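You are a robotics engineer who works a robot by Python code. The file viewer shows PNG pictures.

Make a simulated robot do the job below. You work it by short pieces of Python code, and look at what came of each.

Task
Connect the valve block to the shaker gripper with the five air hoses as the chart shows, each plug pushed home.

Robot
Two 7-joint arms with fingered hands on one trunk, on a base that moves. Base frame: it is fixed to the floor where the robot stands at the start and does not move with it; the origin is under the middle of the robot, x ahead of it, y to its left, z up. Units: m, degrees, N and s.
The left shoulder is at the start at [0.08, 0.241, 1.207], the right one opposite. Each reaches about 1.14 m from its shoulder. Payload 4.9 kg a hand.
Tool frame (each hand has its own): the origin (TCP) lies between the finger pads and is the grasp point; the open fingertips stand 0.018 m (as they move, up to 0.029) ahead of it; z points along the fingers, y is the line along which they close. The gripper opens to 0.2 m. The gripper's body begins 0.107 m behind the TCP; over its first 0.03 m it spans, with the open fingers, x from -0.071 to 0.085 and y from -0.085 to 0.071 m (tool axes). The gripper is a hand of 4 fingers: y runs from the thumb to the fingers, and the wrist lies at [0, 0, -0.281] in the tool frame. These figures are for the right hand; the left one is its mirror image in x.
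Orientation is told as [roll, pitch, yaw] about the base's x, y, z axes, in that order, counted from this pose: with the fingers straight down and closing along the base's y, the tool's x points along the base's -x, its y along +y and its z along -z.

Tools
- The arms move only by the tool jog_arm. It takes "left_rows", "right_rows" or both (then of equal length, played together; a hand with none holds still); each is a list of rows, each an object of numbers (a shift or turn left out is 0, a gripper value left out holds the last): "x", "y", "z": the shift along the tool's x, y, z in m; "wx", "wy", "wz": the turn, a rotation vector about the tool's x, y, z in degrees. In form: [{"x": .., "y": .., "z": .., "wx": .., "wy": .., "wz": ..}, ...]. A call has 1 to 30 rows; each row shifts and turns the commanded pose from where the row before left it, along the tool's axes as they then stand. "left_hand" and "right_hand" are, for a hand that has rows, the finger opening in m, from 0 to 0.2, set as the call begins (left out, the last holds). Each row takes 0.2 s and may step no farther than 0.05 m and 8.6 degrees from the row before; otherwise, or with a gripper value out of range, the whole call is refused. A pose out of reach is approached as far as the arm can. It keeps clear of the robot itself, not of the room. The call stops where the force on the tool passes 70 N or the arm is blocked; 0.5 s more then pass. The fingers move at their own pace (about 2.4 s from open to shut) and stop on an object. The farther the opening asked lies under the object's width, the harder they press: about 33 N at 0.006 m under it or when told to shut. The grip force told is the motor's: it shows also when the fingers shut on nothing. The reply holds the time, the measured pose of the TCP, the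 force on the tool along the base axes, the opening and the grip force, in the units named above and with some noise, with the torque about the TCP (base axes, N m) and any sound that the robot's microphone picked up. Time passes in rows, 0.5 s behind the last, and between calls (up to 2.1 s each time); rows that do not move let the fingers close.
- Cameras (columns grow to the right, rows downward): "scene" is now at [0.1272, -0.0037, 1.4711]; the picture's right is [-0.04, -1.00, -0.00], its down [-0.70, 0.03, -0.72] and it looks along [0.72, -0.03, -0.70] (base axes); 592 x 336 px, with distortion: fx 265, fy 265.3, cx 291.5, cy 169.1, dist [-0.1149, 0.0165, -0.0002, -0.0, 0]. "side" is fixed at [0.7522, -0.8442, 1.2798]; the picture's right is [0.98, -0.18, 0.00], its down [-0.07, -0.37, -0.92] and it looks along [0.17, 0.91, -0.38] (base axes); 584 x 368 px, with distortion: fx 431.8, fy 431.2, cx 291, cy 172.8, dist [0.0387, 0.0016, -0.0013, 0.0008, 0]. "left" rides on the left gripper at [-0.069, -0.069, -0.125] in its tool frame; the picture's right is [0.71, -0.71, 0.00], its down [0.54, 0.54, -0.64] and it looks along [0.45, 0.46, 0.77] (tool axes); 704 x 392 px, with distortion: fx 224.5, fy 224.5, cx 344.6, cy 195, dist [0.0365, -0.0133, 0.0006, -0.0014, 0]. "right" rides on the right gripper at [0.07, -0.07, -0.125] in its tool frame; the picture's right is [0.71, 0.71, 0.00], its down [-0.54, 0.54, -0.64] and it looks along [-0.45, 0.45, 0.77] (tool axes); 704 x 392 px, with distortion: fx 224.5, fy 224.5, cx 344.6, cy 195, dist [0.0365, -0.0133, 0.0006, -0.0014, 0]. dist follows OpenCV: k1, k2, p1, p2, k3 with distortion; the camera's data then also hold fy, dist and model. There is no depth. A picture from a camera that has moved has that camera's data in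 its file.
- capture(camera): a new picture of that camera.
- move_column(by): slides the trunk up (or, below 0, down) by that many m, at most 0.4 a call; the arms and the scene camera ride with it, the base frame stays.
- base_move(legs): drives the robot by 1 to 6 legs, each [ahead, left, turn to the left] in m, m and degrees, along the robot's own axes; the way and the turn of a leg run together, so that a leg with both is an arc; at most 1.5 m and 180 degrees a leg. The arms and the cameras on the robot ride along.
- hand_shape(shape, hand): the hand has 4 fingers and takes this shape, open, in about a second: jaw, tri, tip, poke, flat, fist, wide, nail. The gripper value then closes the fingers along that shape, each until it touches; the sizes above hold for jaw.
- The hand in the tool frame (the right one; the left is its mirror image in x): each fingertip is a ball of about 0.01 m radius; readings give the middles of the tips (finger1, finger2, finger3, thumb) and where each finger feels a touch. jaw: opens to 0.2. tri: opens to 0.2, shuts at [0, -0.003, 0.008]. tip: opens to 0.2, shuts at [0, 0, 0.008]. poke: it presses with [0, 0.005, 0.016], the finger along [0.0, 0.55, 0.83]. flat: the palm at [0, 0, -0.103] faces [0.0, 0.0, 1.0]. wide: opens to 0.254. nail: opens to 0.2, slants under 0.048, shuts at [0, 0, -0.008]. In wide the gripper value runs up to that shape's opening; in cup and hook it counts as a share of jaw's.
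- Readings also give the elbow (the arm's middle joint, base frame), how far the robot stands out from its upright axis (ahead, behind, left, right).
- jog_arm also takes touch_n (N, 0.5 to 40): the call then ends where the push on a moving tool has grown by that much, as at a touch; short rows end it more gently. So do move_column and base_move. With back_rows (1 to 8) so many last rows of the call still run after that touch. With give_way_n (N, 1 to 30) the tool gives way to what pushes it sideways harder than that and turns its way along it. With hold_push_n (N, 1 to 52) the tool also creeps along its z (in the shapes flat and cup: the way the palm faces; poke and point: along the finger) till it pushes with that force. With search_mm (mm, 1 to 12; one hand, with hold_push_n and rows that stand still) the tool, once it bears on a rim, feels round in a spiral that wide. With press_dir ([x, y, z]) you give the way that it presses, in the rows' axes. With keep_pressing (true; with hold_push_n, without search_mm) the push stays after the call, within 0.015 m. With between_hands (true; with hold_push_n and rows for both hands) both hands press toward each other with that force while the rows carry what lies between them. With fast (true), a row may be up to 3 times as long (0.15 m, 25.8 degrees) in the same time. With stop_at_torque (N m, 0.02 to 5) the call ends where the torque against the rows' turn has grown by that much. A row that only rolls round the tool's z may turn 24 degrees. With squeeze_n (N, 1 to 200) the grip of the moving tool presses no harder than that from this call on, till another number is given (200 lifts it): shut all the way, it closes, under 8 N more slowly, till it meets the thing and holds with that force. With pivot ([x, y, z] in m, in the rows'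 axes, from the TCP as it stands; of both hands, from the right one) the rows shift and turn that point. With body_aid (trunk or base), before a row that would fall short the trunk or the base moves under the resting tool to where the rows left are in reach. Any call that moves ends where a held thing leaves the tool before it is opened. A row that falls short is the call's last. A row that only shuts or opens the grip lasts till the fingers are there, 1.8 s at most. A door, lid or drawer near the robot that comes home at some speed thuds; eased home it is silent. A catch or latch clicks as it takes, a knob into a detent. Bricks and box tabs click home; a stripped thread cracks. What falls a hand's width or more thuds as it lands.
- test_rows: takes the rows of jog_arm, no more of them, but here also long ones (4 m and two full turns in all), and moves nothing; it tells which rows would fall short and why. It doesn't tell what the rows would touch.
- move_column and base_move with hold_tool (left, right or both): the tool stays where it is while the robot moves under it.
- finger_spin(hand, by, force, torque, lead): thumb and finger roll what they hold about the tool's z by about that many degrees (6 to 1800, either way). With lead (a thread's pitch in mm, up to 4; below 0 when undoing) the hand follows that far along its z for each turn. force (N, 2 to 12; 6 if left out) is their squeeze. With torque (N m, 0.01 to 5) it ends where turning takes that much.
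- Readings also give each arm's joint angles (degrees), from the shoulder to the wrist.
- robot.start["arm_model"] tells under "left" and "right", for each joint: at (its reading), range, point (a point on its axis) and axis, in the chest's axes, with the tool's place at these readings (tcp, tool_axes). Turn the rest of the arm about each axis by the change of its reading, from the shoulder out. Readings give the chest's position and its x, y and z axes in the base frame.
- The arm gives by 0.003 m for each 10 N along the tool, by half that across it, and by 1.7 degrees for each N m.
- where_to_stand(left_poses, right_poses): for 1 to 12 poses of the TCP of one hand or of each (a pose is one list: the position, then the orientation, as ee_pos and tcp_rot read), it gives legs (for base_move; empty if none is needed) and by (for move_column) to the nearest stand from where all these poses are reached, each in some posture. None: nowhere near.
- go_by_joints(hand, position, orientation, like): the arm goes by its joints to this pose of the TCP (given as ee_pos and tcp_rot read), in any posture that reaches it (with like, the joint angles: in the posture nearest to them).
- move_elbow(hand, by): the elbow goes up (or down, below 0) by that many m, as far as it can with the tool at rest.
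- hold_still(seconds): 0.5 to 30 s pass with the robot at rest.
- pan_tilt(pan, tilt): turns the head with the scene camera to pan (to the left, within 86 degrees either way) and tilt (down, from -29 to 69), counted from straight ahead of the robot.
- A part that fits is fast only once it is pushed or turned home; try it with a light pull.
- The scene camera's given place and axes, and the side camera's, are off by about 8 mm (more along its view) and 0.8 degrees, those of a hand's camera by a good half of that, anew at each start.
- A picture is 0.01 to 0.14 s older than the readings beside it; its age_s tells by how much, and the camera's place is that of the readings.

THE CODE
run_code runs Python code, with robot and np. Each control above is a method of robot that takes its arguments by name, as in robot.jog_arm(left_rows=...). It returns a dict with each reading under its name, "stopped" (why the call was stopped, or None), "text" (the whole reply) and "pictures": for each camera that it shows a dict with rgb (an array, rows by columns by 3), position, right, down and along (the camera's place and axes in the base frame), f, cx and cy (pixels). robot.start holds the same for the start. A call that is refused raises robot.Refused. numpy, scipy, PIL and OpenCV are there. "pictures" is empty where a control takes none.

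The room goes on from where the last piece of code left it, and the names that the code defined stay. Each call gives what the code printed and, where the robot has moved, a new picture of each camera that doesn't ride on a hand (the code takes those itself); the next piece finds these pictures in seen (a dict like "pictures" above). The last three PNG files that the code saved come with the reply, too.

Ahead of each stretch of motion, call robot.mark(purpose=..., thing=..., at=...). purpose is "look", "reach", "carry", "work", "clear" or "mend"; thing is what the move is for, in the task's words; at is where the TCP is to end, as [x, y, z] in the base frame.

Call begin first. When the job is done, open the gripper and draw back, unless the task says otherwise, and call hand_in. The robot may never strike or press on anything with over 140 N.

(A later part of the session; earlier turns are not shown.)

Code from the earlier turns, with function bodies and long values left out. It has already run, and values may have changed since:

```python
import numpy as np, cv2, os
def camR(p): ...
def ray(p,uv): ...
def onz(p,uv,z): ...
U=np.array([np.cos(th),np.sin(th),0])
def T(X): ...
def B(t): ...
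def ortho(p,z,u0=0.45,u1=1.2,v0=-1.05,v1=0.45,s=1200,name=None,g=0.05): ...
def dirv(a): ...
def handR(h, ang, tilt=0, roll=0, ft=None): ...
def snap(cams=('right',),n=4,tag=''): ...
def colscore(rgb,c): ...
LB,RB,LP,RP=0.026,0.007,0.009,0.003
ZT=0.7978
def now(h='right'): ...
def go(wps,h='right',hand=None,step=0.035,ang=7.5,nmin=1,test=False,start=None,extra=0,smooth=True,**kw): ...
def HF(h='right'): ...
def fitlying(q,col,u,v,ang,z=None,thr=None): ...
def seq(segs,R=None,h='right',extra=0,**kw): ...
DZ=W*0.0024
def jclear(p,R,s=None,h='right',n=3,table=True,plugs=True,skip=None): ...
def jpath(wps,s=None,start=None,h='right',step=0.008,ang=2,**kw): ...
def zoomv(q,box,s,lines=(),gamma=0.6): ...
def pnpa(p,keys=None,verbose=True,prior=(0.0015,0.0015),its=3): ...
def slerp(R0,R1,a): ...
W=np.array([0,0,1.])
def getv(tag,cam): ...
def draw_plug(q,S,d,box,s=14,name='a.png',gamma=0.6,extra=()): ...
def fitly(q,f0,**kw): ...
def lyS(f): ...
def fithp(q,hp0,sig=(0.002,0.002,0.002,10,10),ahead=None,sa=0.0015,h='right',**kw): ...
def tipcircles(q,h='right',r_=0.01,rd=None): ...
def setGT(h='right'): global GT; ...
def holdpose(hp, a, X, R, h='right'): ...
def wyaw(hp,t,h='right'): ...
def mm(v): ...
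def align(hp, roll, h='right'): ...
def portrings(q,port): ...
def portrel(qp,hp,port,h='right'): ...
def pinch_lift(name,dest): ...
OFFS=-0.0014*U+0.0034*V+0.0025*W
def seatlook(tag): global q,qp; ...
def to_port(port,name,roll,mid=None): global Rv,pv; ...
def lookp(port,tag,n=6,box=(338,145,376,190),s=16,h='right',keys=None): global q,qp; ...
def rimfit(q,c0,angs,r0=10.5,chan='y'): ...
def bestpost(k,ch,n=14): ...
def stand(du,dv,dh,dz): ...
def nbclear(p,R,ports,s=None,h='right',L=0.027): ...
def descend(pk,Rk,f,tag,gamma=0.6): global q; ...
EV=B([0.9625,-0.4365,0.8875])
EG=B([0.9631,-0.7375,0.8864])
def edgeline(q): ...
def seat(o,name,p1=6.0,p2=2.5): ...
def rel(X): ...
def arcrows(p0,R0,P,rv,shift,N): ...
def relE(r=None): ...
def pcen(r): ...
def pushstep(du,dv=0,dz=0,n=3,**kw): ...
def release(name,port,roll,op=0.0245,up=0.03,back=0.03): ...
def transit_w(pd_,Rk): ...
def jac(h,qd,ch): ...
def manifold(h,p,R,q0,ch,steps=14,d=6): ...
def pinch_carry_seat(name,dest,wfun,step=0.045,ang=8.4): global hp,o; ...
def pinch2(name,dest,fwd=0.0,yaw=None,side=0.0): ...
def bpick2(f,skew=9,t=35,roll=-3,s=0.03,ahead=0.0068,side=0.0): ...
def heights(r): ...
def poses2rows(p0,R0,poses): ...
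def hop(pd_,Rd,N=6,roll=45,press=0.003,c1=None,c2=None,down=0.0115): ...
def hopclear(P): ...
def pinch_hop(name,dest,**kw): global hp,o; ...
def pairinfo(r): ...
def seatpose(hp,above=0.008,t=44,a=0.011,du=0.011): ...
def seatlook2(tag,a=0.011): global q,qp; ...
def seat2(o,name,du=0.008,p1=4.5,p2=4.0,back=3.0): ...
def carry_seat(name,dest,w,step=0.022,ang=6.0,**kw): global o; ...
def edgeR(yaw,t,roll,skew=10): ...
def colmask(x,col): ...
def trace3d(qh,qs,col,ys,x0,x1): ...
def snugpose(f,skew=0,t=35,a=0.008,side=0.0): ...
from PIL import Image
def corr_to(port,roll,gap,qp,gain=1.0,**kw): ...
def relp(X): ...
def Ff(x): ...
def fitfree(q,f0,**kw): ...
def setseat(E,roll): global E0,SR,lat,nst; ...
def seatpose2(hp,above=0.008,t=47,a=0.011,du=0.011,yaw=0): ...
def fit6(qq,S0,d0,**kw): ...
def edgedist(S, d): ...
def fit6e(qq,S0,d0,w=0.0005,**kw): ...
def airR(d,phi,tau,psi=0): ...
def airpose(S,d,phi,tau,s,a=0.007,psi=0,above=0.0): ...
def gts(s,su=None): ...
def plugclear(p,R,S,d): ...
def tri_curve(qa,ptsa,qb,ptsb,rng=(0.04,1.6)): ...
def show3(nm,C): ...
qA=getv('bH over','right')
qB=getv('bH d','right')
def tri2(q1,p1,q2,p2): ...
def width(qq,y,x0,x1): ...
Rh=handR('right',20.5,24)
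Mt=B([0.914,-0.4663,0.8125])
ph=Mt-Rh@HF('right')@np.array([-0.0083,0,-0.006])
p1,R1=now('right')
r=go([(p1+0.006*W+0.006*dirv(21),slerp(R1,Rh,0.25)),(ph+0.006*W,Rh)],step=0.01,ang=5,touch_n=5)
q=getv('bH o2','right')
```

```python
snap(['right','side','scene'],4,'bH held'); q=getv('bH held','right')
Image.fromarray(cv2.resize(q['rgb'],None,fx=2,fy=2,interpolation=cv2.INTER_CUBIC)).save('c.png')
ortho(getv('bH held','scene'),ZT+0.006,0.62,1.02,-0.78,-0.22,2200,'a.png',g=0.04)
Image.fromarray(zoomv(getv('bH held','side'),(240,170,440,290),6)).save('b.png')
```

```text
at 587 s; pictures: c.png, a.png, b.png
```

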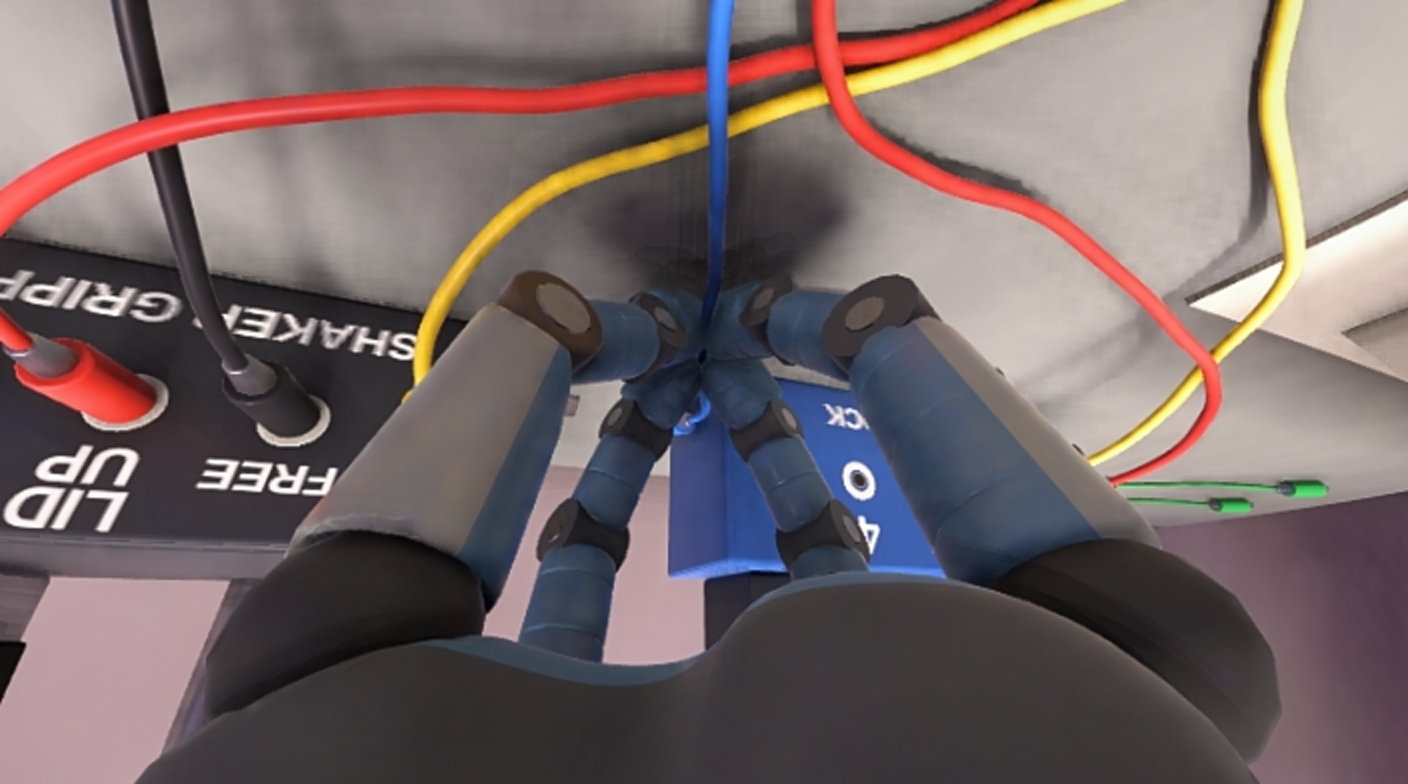

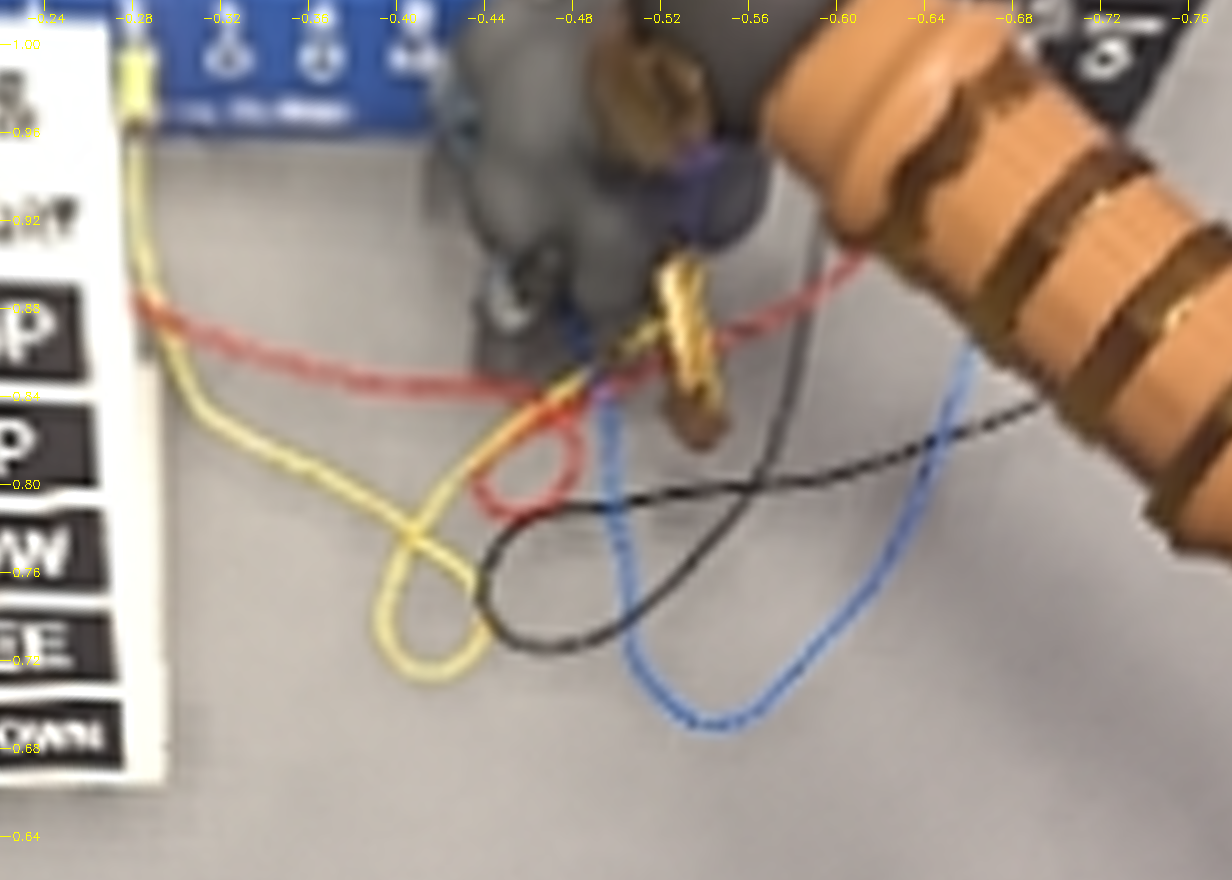

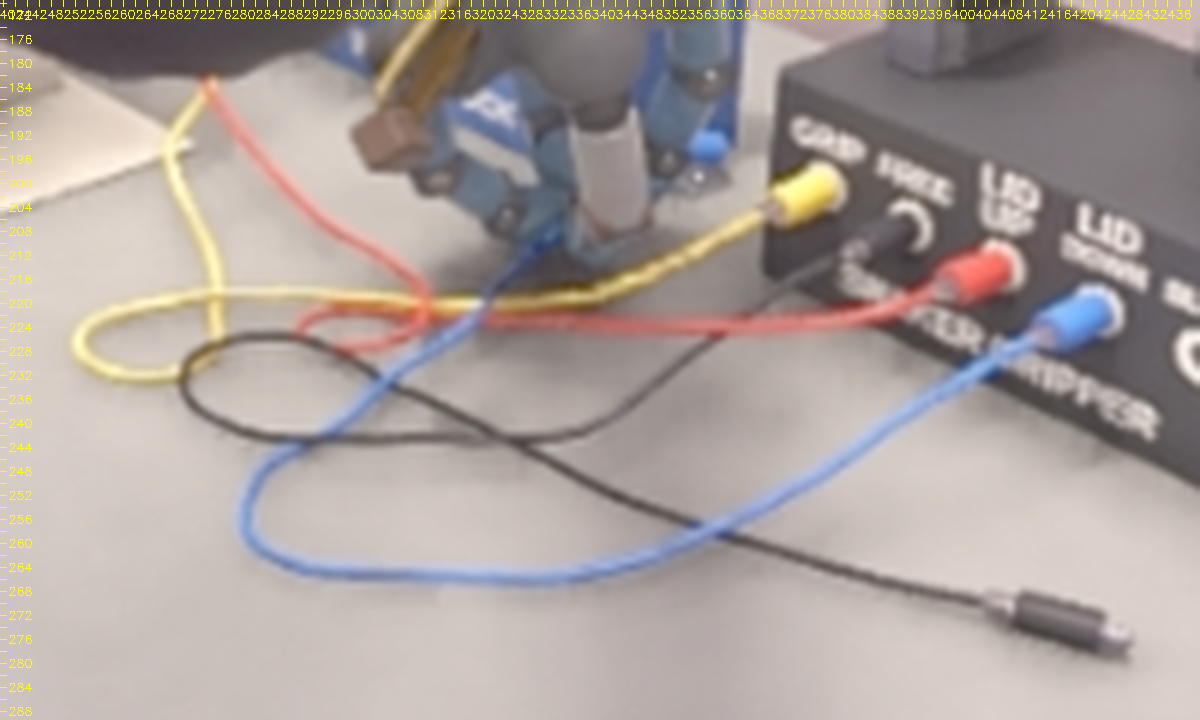

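```python
setGT()
w=[(B([0.885,-0.475,0.846]),handR('right',20,20)),(B([0.848,-0.470,0.862]),handR('right',9,15)),(B([0.815,-0.428,0.856]),handR('right',-11,12)),(B([0.807,-0.412,0.836]),handR('right',-15,10))]
c=jpath(w,None); print(c); go(w,test=True)
if c[0][0]>4:
    robot.mark(purpose='mend',thing='blue hose, its plug laid in the open',at=w[-1][0].tolist())
    r=go(w,step=0.016,ang=5); pairinfo(r)
    snap(['right','side','scene'],3,'bH laid'); q=getv('bH laid','right')
    Image.fromarray(cv2.resize(q['rgb'],None,fx=2,fy=2,interpolation=cv2.INTER_CUBIC)).save('c.png')
    Image.fromarray(zoomv(getv('bH laid','side'),(240,160,400,270),7)).save('b.png')
```

```text
[(13.0, 'table', 'LL2', 0.04), (13.2, 'base', 'UR0', 0.04), (31.9, 'valve', 'UL1', 0.04), (40.7, 'plugG1', 'UR1', 0.12), (41.9, 'chart', 'palm', 1.0)]
8 every row is in reach
right fingertips at the last pose, as now bent (base frame): [[0.898, 0.029, 0.827], [0.915, 0.033, 0.83], [0.92, 0.016, 0.829], [0.902, 0.013, 0.827]]
t 589.8 stop None | T [ 0.808  -0.411   0.8327] rpy [7.0, -7.2, -31.8] F [-0.5  0.1  0.6] M [-0.04 -0.    0.04] open 0.0124 grip 10.2 q [34.7, 34.4, -84.8, 90.4, 24.8, -89.2, 21.0] elb [ 0.48 -0.71  1.12] {"right joints allow a turn about the tool's z of": [170.0, -240.0]}
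 settled [ 0.8071 -0.4112  0.8342] err [ 0.1  0.8 -1.8] [-0.18  0.05  0.24]
[[-7.8, 8.3, -6.3], [8.3, 8.7, -6.2], [10.4, -10.1, -7.3], [-8.8, -8.6, -5.7]] [] pair 16.9
at 590 s; pictures: scene, side, c.png, b.png
```

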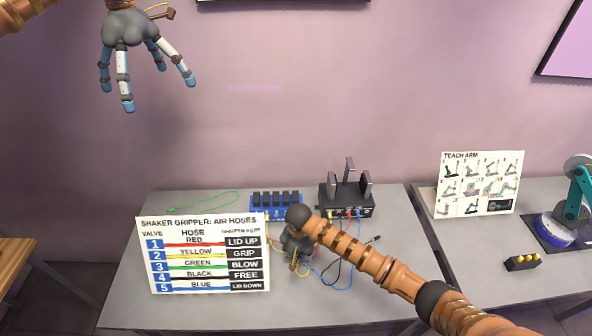

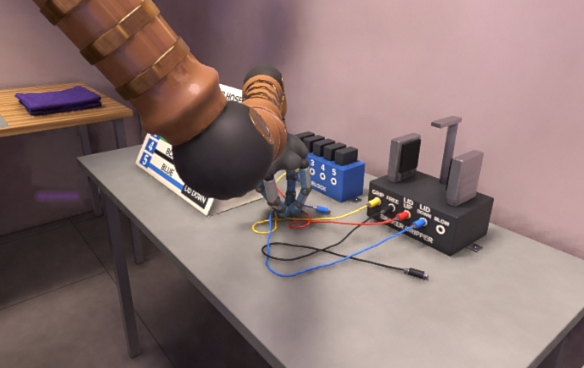

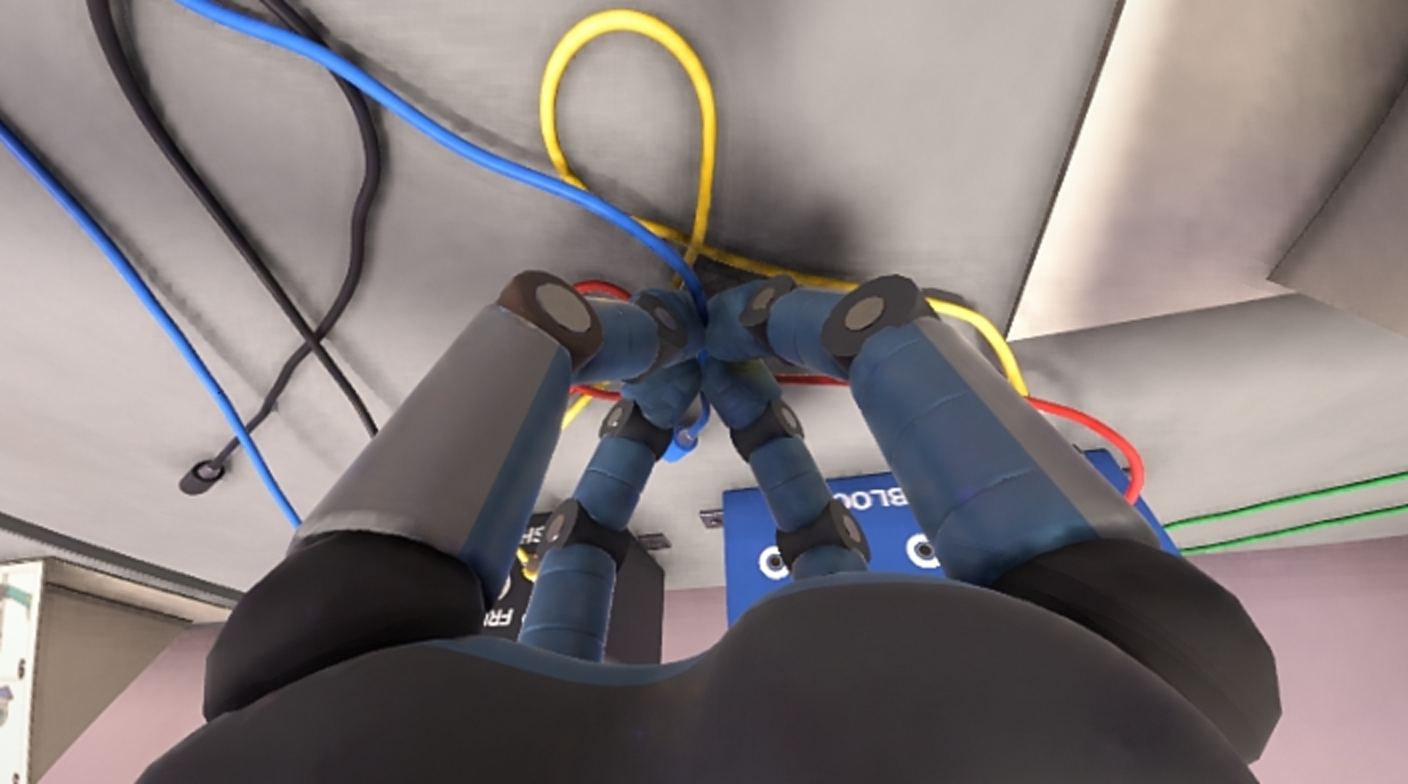

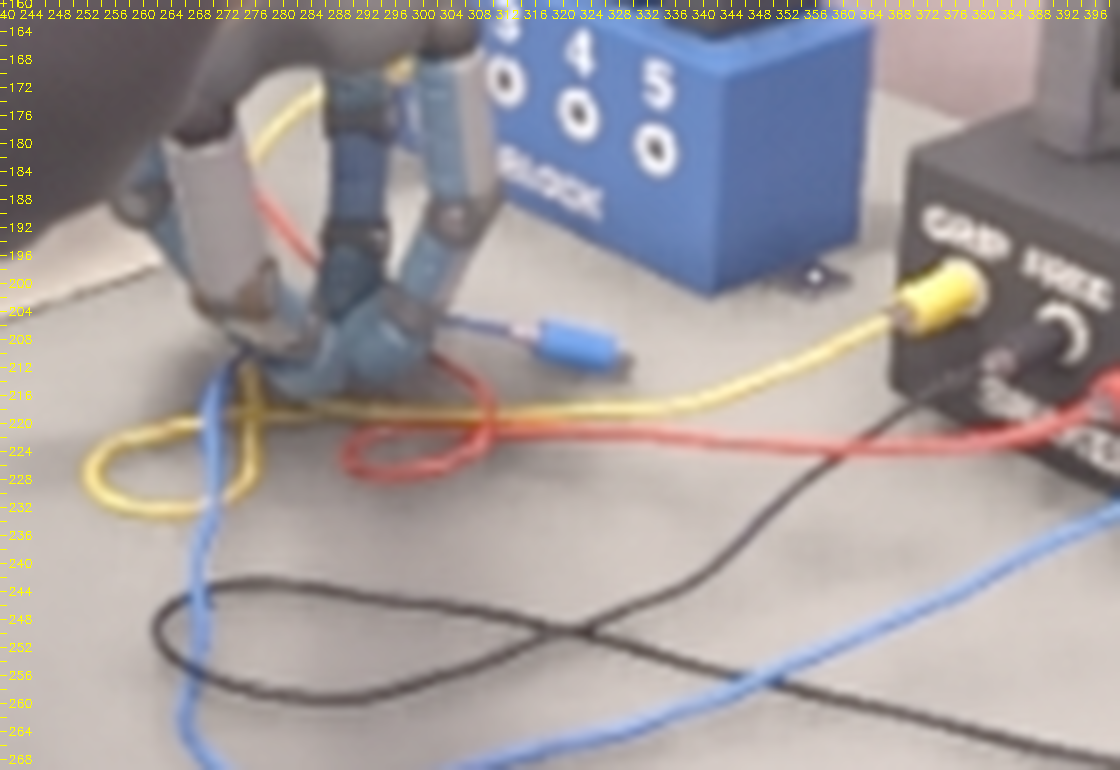

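```python
qd=getv('bH laid','side'); f7=fitlying(qd,'b',0.893,-0.445,-30,z=ZT+RB+0.002); print(f7)
r=seq([((0,0,-6),2)],touch_n=4)
p1,R1=now('right')
pk,Rk=snugpose((f7[0],f7[1],-22),t=35,a=0.0105)
GT=gts(14.7)
w=[(p1+0.012*W+0.002*U,R1),(B([0.845,-0.425,0.862]),handR('right',-18,22)),(pk+0.026*W,Rk)]
c=jpath(w,None); print(c,jclear(pk,Rk,None,n=4))
robot.mark(purpose='reach',thing='second blue hose plug',at=pk.tolist())
r=go(w,hand=0.023,step=0.016,ang=6,squeeze_n=14)
snap(['right','side'],3,'bA over7'); q=getv('bA over7','right')
Image.fromarray(zoomv(q,(300,70,400,170),10)).save('a.png')
Image.fromarray(cv2.resize(q['rgb'],None,fx=2,fy=2,interpolation=cv2.INTER_CUBIC)).save('c.png')
```

```text
(np.float64(0.8899208639621811), np.float64(-0.4469676456615772), np.float64(-44.444941784156136))
t 590.6 T [ 0.8072 -0.4113  0.8277] [7.0, -7.2, -31.7] F [ 0.2  0.1 -0.1] M [-0.02  0.01 -0.01] open 0.0124 grip 10.0 stop None heard None
   touch [] tips [[11.4, 0.3, 6.3], [0.3, 12.0, 6.2], [-14.5, 0.2, 7.3], [0.1, -12.3, 5.7]]
[(16.3, 'table', 'LL2', 0.07), (31.0, 'valve', 'UL1', 1.0), (38.8, 'chart', 'palm', 0.2), (43.7, 'sol5', 'UL0', 1.0), (52.6, 'sol4', 'UL0', 1.0)] [(-0.2, 'table', 'LL2'), (30.2, 'valve', 'UL0'), (43.8, 'sol5', 'UL0'), (48.8, 'chart', 'wristball')]
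t 593.0 stop None | T [ 0.894  -0.4491  0.8496] rpy [26.4, -23.8, -44.5] F [0.  0.2 0.2] M [ 0.04 -0.02 -0.01] open 0.0236 grip 0.1 q [35.3, 35.2, -90.3, 88.9, 0.7, -81.1, 34.7] elb [ 0.48 -0.71  1.12] {"right joints allow a turn about the tool's z of": [160.0, -260.0]}
 settled [ 0.8942 -0.45    0.8508] err [-0.5 -1.1 -0.5] [ 0.15 -0.08 -0.09]
at 593 s; pictures: scene, side, a.png, c.png
```

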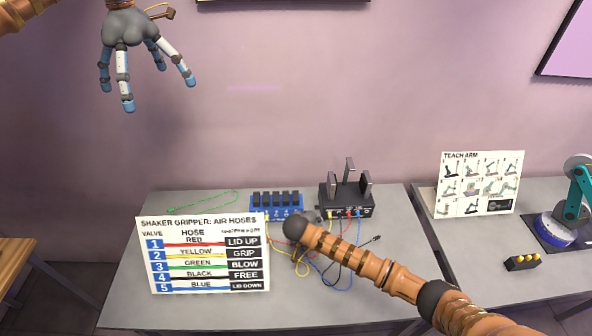

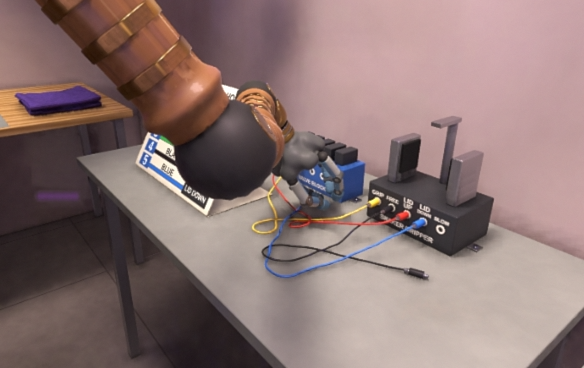

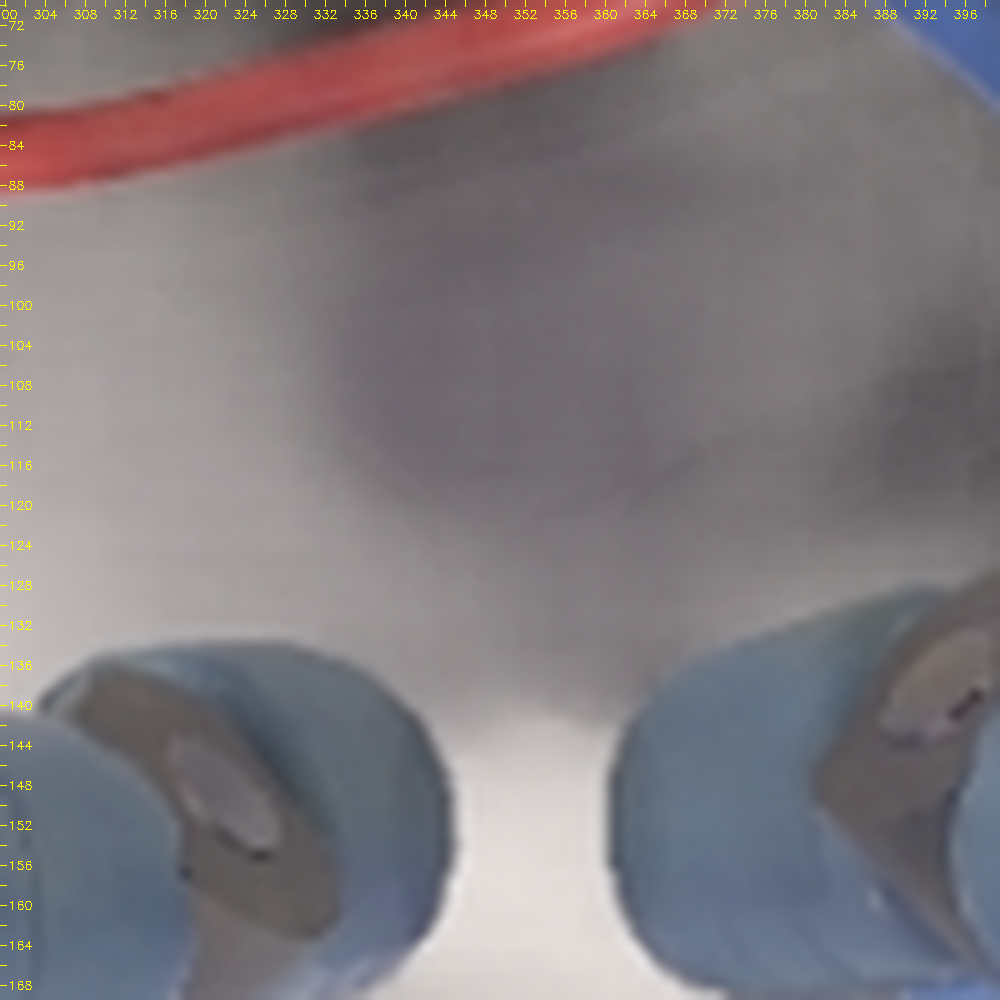

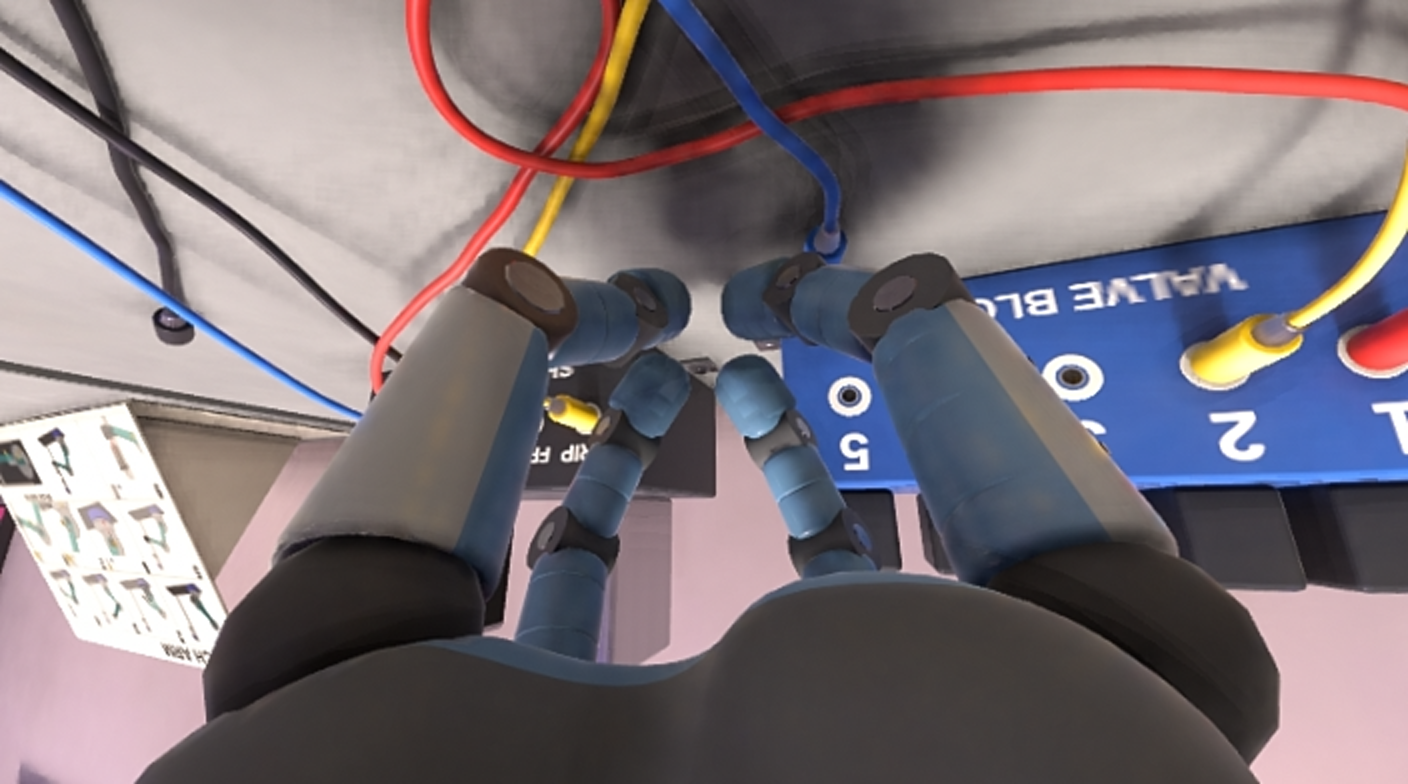

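```python
qa=pnpa(q)[0]
Image.fromarray(zoomv(q,(385,80,445,145),14)).save('a.png')
print(T(onz(q,(413,120.5),ZT+RB+0.001)),T(onz(qa,(413,120.5),ZT+RB+0.001)))
for px in [(413,117),(416.5,103),(412,88),(400,74),(383,59),(360,29),(338,2)]: print(px,np.round(T(onz(qa,px,ZT+0.009))[:2],4),np.round(T(onz(qa,px,ZT+0.016))[:2],4))
Image.fromarray(zoomv(getv('bA over7','side'),(240,160,400,290),7)).save('b.png')
```

```text
arcs {'V3': 42, 'V5': 48} shift [-0.1  3.3 -4.2] [ 0.    0.01 -0.06] rms mm 0.07 radii 9.15 4.98
[ 0.903  -0.4061  0.8058] [ 0.9005 -0.4078  0.8058]
(413, 117) [ 0.8947 -0.4073] [ 0.8841 -0.4068]
(416.5, 103) [ 0.8806 -0.4039] [ 0.871  -0.4036]
(412, 88) [ 0.8664 -0.4052] [ 0.8579 -0.4048]
(400, 74) [ 0.8537 -0.41  ] [ 0.8461 -0.4093]
(383, 59) [ 0.8413 -0.4163] [ 0.8347 -0.4151]
(360, 29) [ 0.8232 -0.4221] [ 0.8179 -0.4204]
(338, 2) [ 0.8104 -0.4266] [ 0.806  -0.4246]
at 593 s; pictures: a.png, b.png
```

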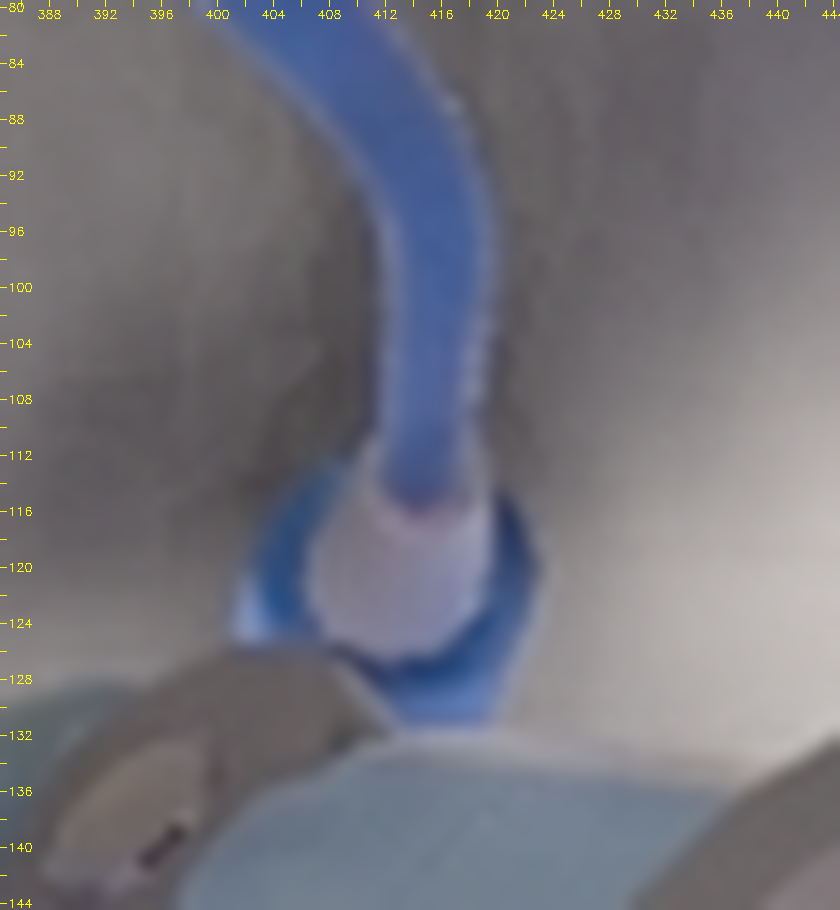

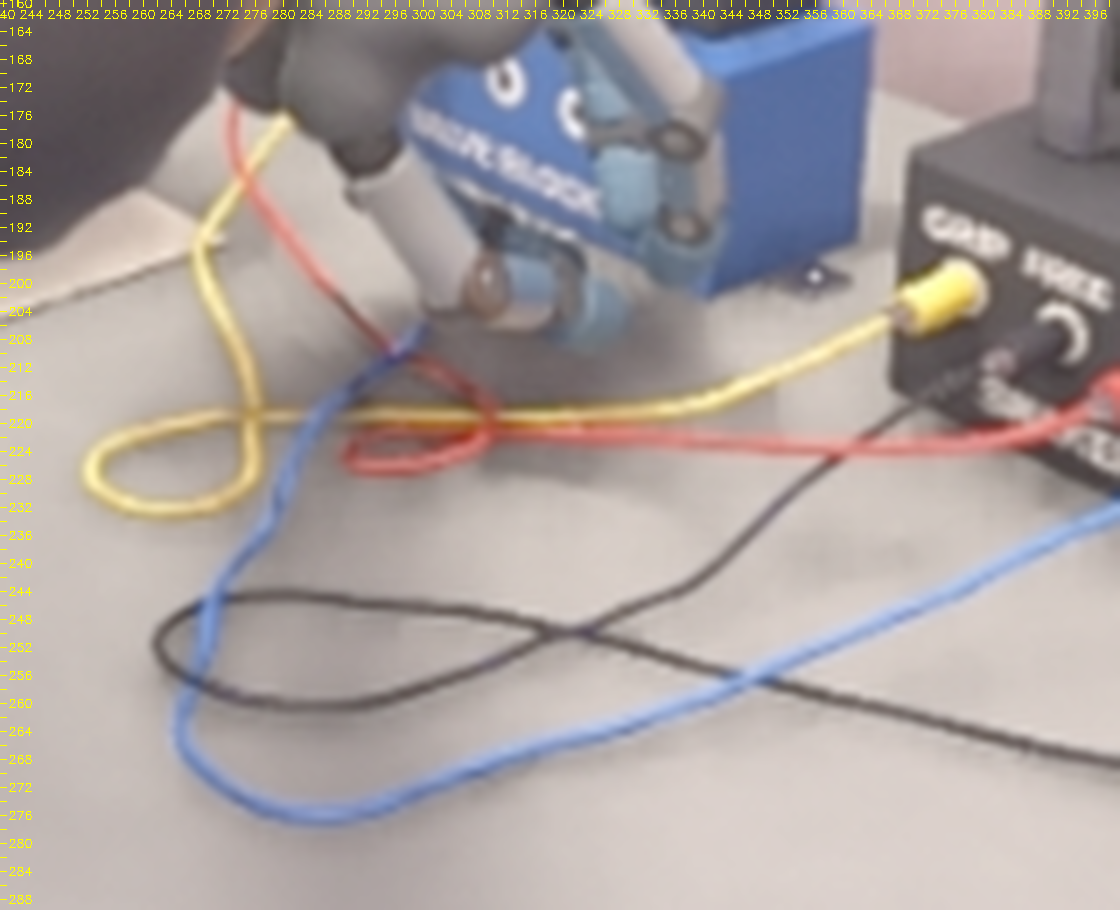

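```python
import time, inspect
import linecache
ks=sorted([k for k in linecache.cache if str(k).startswith('code') and k[4:].isdigit()],key=lambda k:int(k[4:]))
snap(['right','side','scene'],4,'res1'); q=getv('res1','right'); qa=pnpa(q)[0]
Image.fromarray(zoomv(q,(385,80,445,145),14)).save('a.png')
Image.fromarray(cv2.resize(q['rgb'],None,fx=2,fy=2,interpolation=cv2.INTER_CUBIC)).save('c.png')
ortho(getv('res1','scene'),ZT+0.006,0.55,1.02,-0.85,-0.20,1900,'b.png',g=0.04)
print(T(now('right')[0]))
```

```text
arcs {'V3': 43, 'V5': 48} shift [-0.1  3.3 -4.2] [ 0.    0.01 -0.05] rms mm 0.07 radii 9.15 4.99
[ 0.8942 -0.45    0.8508]
at 593 s; pictures: a.png, c.png, b.png
```

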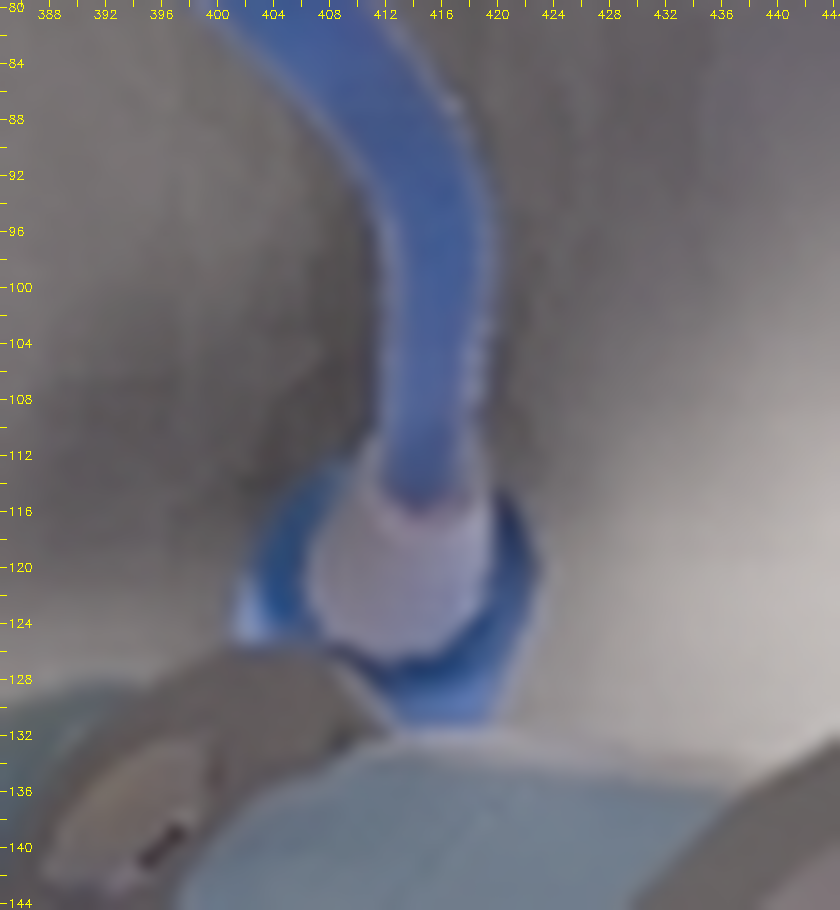

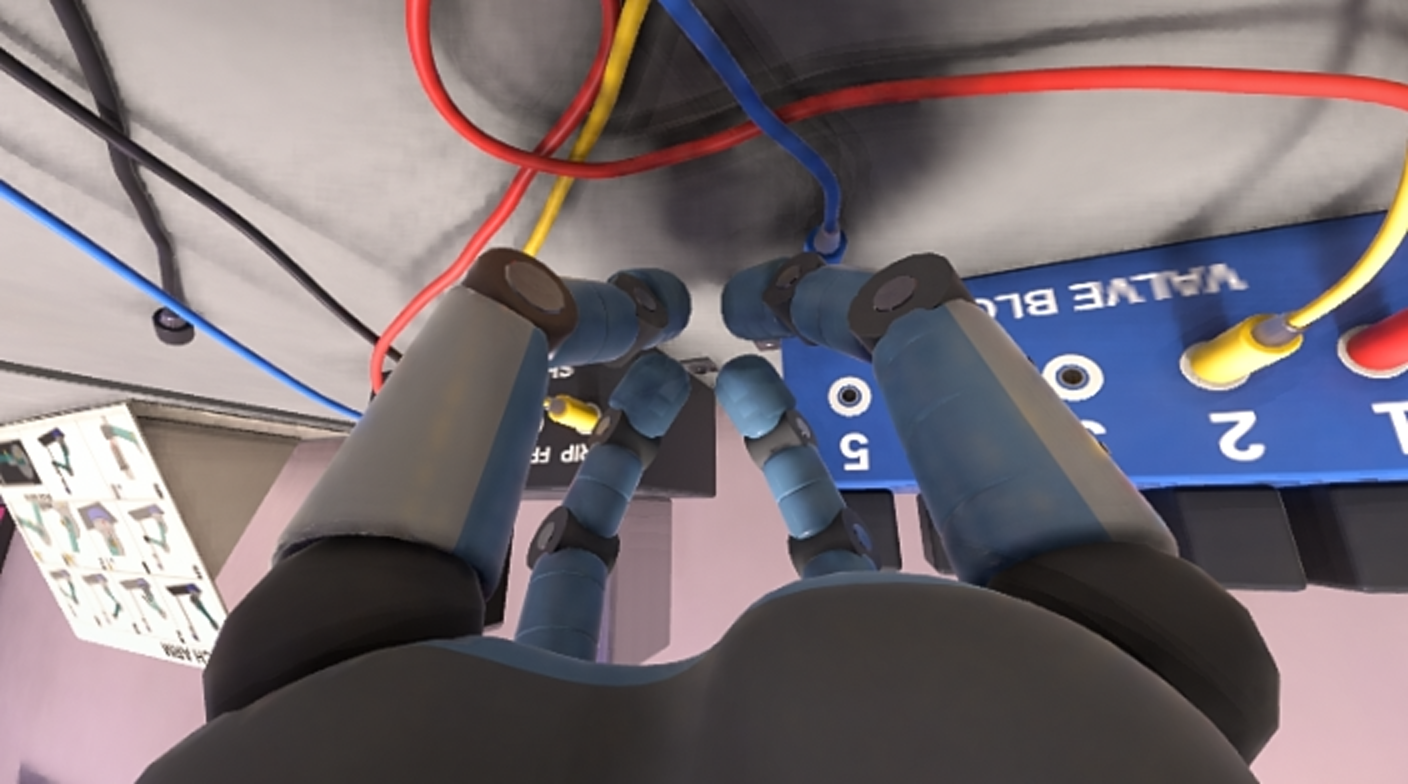

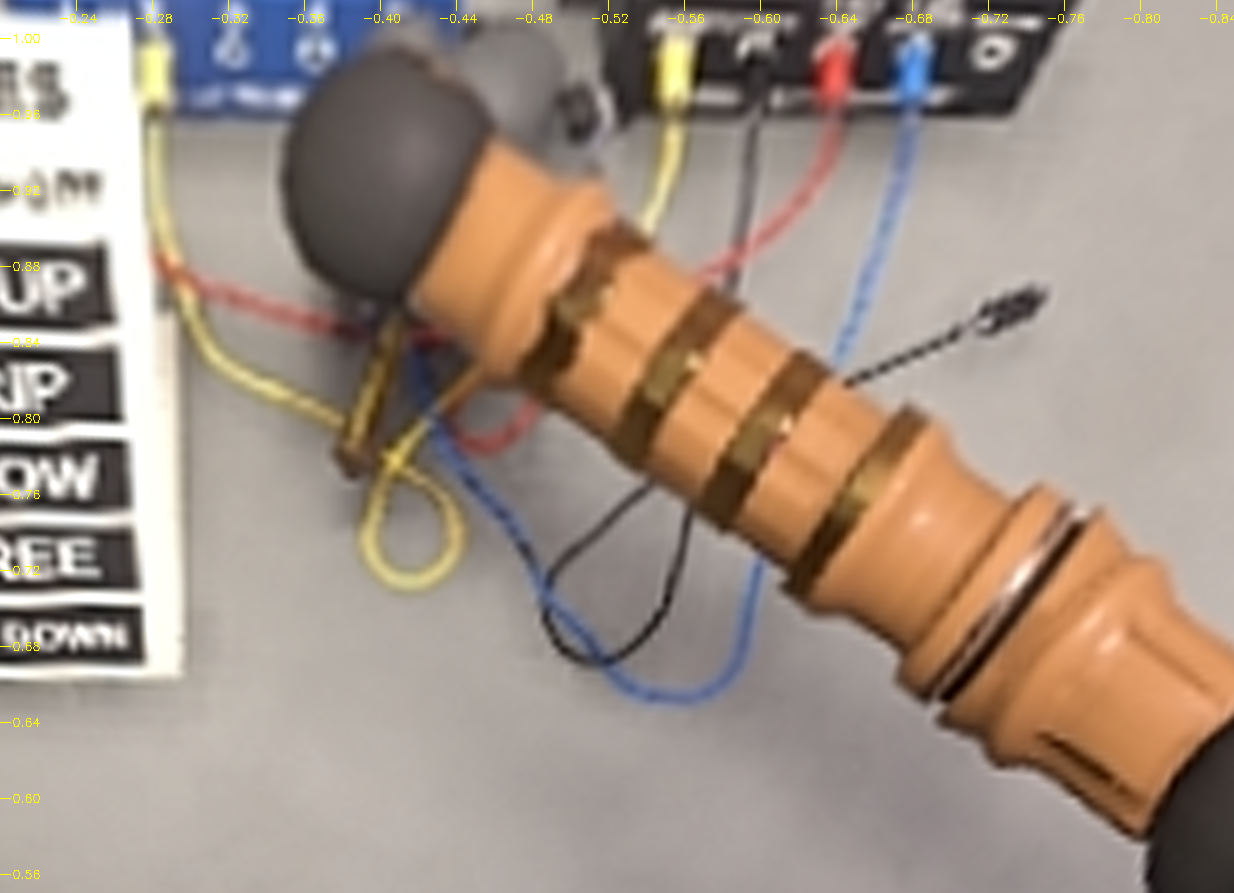

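```python
kw=dict(rear=[(401.6,122),(403.2,117.5),(407,113.2),(421.7,116.3),(423.3,120.5)],sides=[(421.8,126),(420,130.5)],tailroot=[(406.4,121),(408,125),(413,126.7),(418,124),(419.5,119)],tailend=(415,112.5))
for nm,qq in (('raw',q),('pnp',qa)):
    f=fitly(qq,(0.915,-0.408,-8),**kw); ff=fitfree(qq,f,**kw)
fr=fitly(q,(0.915,-0.408,-8),**kw); fp=fitly(qa,(0.915,-0.408,-8),**kw)
draw_plug(qa,*lyS(fp),(390,95,440,145),s=14)
qd=getv('res1','side'); print(fitlying(qd,'b',0.915,-0.408,-10))
Image.fromarray(zoomv(qd,(300,170,380,240),12)).save('b.png')
GT=gts(14.7)
for sk in (0,-8,8):
  for t in (35,28,42):
    pk,Rk=snugpose(fp,skew=sk,t=t,a=0.0115); print(sk,t,np.round(T(pk),4),jclear(pk,Rk,None,n=4))
print(OFFS,DZ,T(OFFS),T(DZ),EV,T(EV),T(EG))
```

```text
fit [  0.9172  -0.4093 -12.7609] res [ 0.32 -0.04  1.39  0.65  0.95  0.55  0.87 -0.49  0.12  0.41 -0.    0.12 -0.3  -0.99]
[ 0.9118 -0.4088] yaw -12.3 pitch -6.8 [ 0.26  0.19  1.11  0.15 -0.02 -0.22  0.49 -0.68 -0.12  0.1  -0.17 -0.26 -0.2   0.09]
fit [  0.9146  -0.411  -12.9204] res [ 0.24 -0.1   1.27  0.56  0.92  0.53  0.79 -0.58  0.02  0.31 -0.1   0.09 -0.23 -1.12]
[ 0.9096 -0.4106] yaw -12.5 pitch -6.6 [ 0.19  0.12  0.98  0.07 -0.04 -0.22  0.43 -0.77 -0.22 -0.   -0.26 -0.29 -0.11 -0.08]
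fit [  0.9172  -0.4093 -12.7609] res [ 0.32 -0.04  1.39  0.65  0.95  0.55  0.87 -0.49  0.12  0.41 -0.    0.12 -0.3  -0.99]
fit [  0.9146  -0.411  -12.9204] res [ 0.24 -0.1   1.27  0.56  0.92  0.53  0.79 -0.58  0.02  0.31 -0.1   0.09 -0.23 -1.12]
(np.float64(1.138), np.float64(-0.489), np.float64(572.0))
0 35 [ 0.9206 -0.4124  0.8253] [(-0.2, 'table', 'LL2'), (8.8, 'valve', 'UL1'), (24.1, 'sol4', 'UL0'), (30.0, 'sol5', 'UL1')]
0 28 [ 0.9223 -0.4128  0.8243] [(-0.2, 'table', 'LL2'), (1.6, 'valve', 'UL0'), (16.0, 'sol4', 'UL0'), (22.9, 'sol5', 'UL0')]
0 42 [ 0.9187 -0.4119  0.8261] [(-0.1, 'table', 'LL2'), (13.2, 'valve', 'UL1'), (32.3, 'chart', 'wristball'), (32.8, 'sol4', 'UL1')]
-8 35 [ 0.9202 -0.4134  0.8253] [(-0.2, 'table', 'LL2'), (5.3, 'valve', 'UL0'), (9.9, 'chart', 'wristball'), (19.0, 'sol4', 'UL0')]
-8 28 [ 0.9219 -0.414   0.8243] [(-3.2, 'valve', 'UL0'), (-0.2, 'table', 'LL2'), (11.4, 'sol4', 'UL0'), (15.0, 'chart', 'wristball')]
-8 42 [ 0.9185 -0.4127  0.8261] [(-0.1, 'table', 'LL2'), (9.1, 'chart', 'wristball'), (10.6, 'valve', 'UL1'), (27.5, 'sol4', 'UL0')]
8 35 [ 0.9207 -0.4113  0.8253] [(-0.2, 'table', 'LL2'), (11.9, 'valve', 'UL1'), (29.8, 'sol4', 'UL0'), (36.1, 'sol5', 'UL1')]
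8 28 [ 0.9225 -0.4115  0.8243] [(-0.2, 'table', 'LL2'), (7.1, 'valve', 'UL0'), (21.3, 'sol4', 'UL0'), (29.9, 'sol5', 'UL1')]
8 42 [ 0.9189 -0.4112  0.8261] [(-0.1, 'table', 'LL2'), (15.9, 'valve', 'UL2'), (38.1, 'sol4', 'UL1'), (42.2, 'sol5', 'UL1')]
[-0.0028  0.0023  0.0025] [0.     0.     0.0024] [-0.0014  0.0034  0.0025] [0.     0.     0.0024] [1.0543 0.0738 0.8875] [ 0.9625 -0.4365  0.8875] [ 0.9631 -0.7375  0.8864]
at 593 s; pictures: a.png, b.png
```

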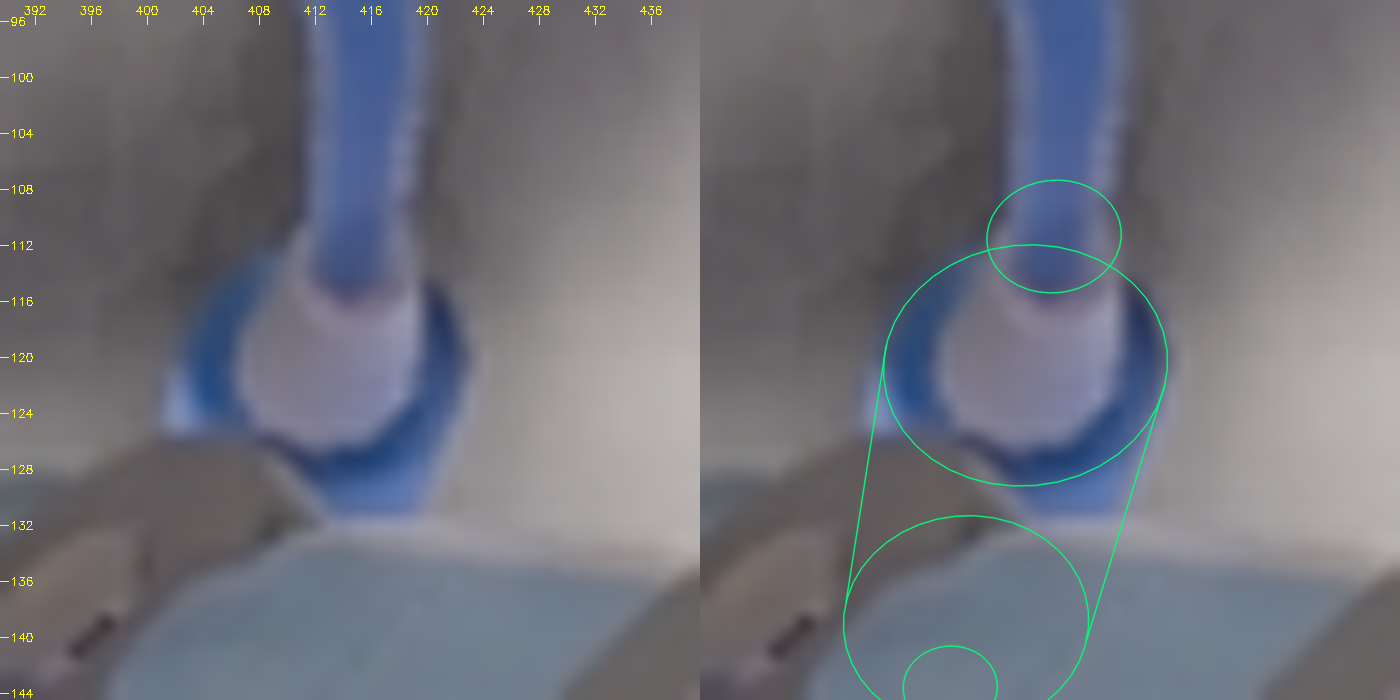

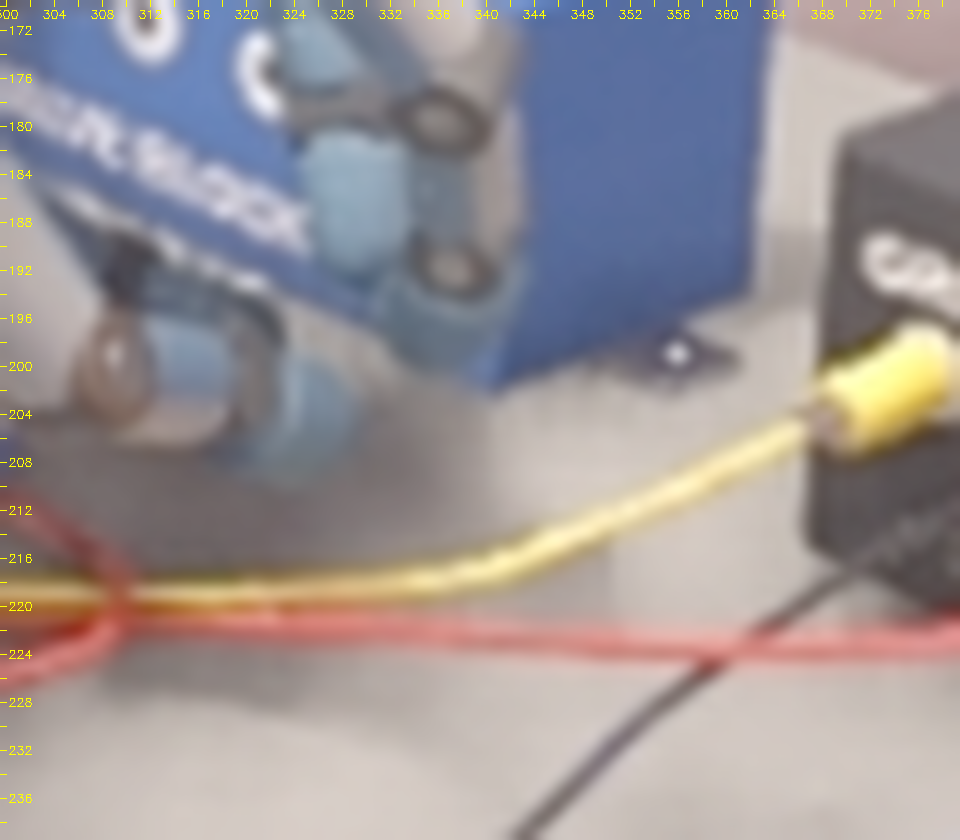

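```python
f=(0.9125,-0.409,-12.5)
pk,Rk=snugpose(f,t=35,a=0.0115)
p1,R1=now('right')
w=[(B([0.910,-0.416,0.852]),slerp(R1,Rk,0.8)),(pk+0.020*W,Rk),(pk+0.0115*W,Rk)]
c=jpath(w,None); print(c); go(w,test=True)
robot.mark(purpose='reach',thing='second blue hose plug',at=pk.tolist())
r=go(w,step=0.012,ang=5)
snap(['right'],4,'bA over8'); q=getv('bA over8','right')
Image.fromarray(zoomv(q,(320,95,390,170),12)).save('a.png')
Image.fromarray(cv2.resize(q['rgb'],None,fx=2,fy=2,interpolation=cv2.INTER_CUBIC)).save('c.png')
pairinfo(r)
```

```text
[(11.1, 'valve', 'UL1', 0.88), (11.3, 'table', 'LL2', 1.0), (25.7, 'sol4', 'UL1', 0.88), (28.7, 'sol5', 'UL1', 0.88), (33.3, 'chart', 'wristball', 1.0)]
2 every row is in reach
right fingertips at the last pose, as now bent (base frame): [[0.993, 0.089, 0.821], [1.017, 0.095, 0.838], [1.025, 0.066, 0.838], [1.002, 0.059, 0.821]]
t 594.8 stop None | T [ 0.9202 -0.4108  0.8361] rpy [26.4, -24.0, -35.0] F [ 0.2 -0.7  0.1] M [-0.01  0.03 -0.02] open 0.0236 grip 0.0 q [30.0, 38.1, -89.7, 83.1, 4.1, -73.2, 30.1] elb [ 0.51 -0.7   1.14] {"right joints allow a turn about the tool's z of": [170.0, -260.0]}
 settled [ 0.9193 -0.4104  0.8377] err [ 0.9 -0.1  0.9] [-0.04 -0.11 -0.16]
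[[-15.4, 15.6, -8.0], [14.7, 15.0, -8.3], [15.1, -15.7, -7.7], [-14.8, -14.5, -8.0]] [] pair 30.1
at 595 s; pictures: scene, side, a.png, c.png
```

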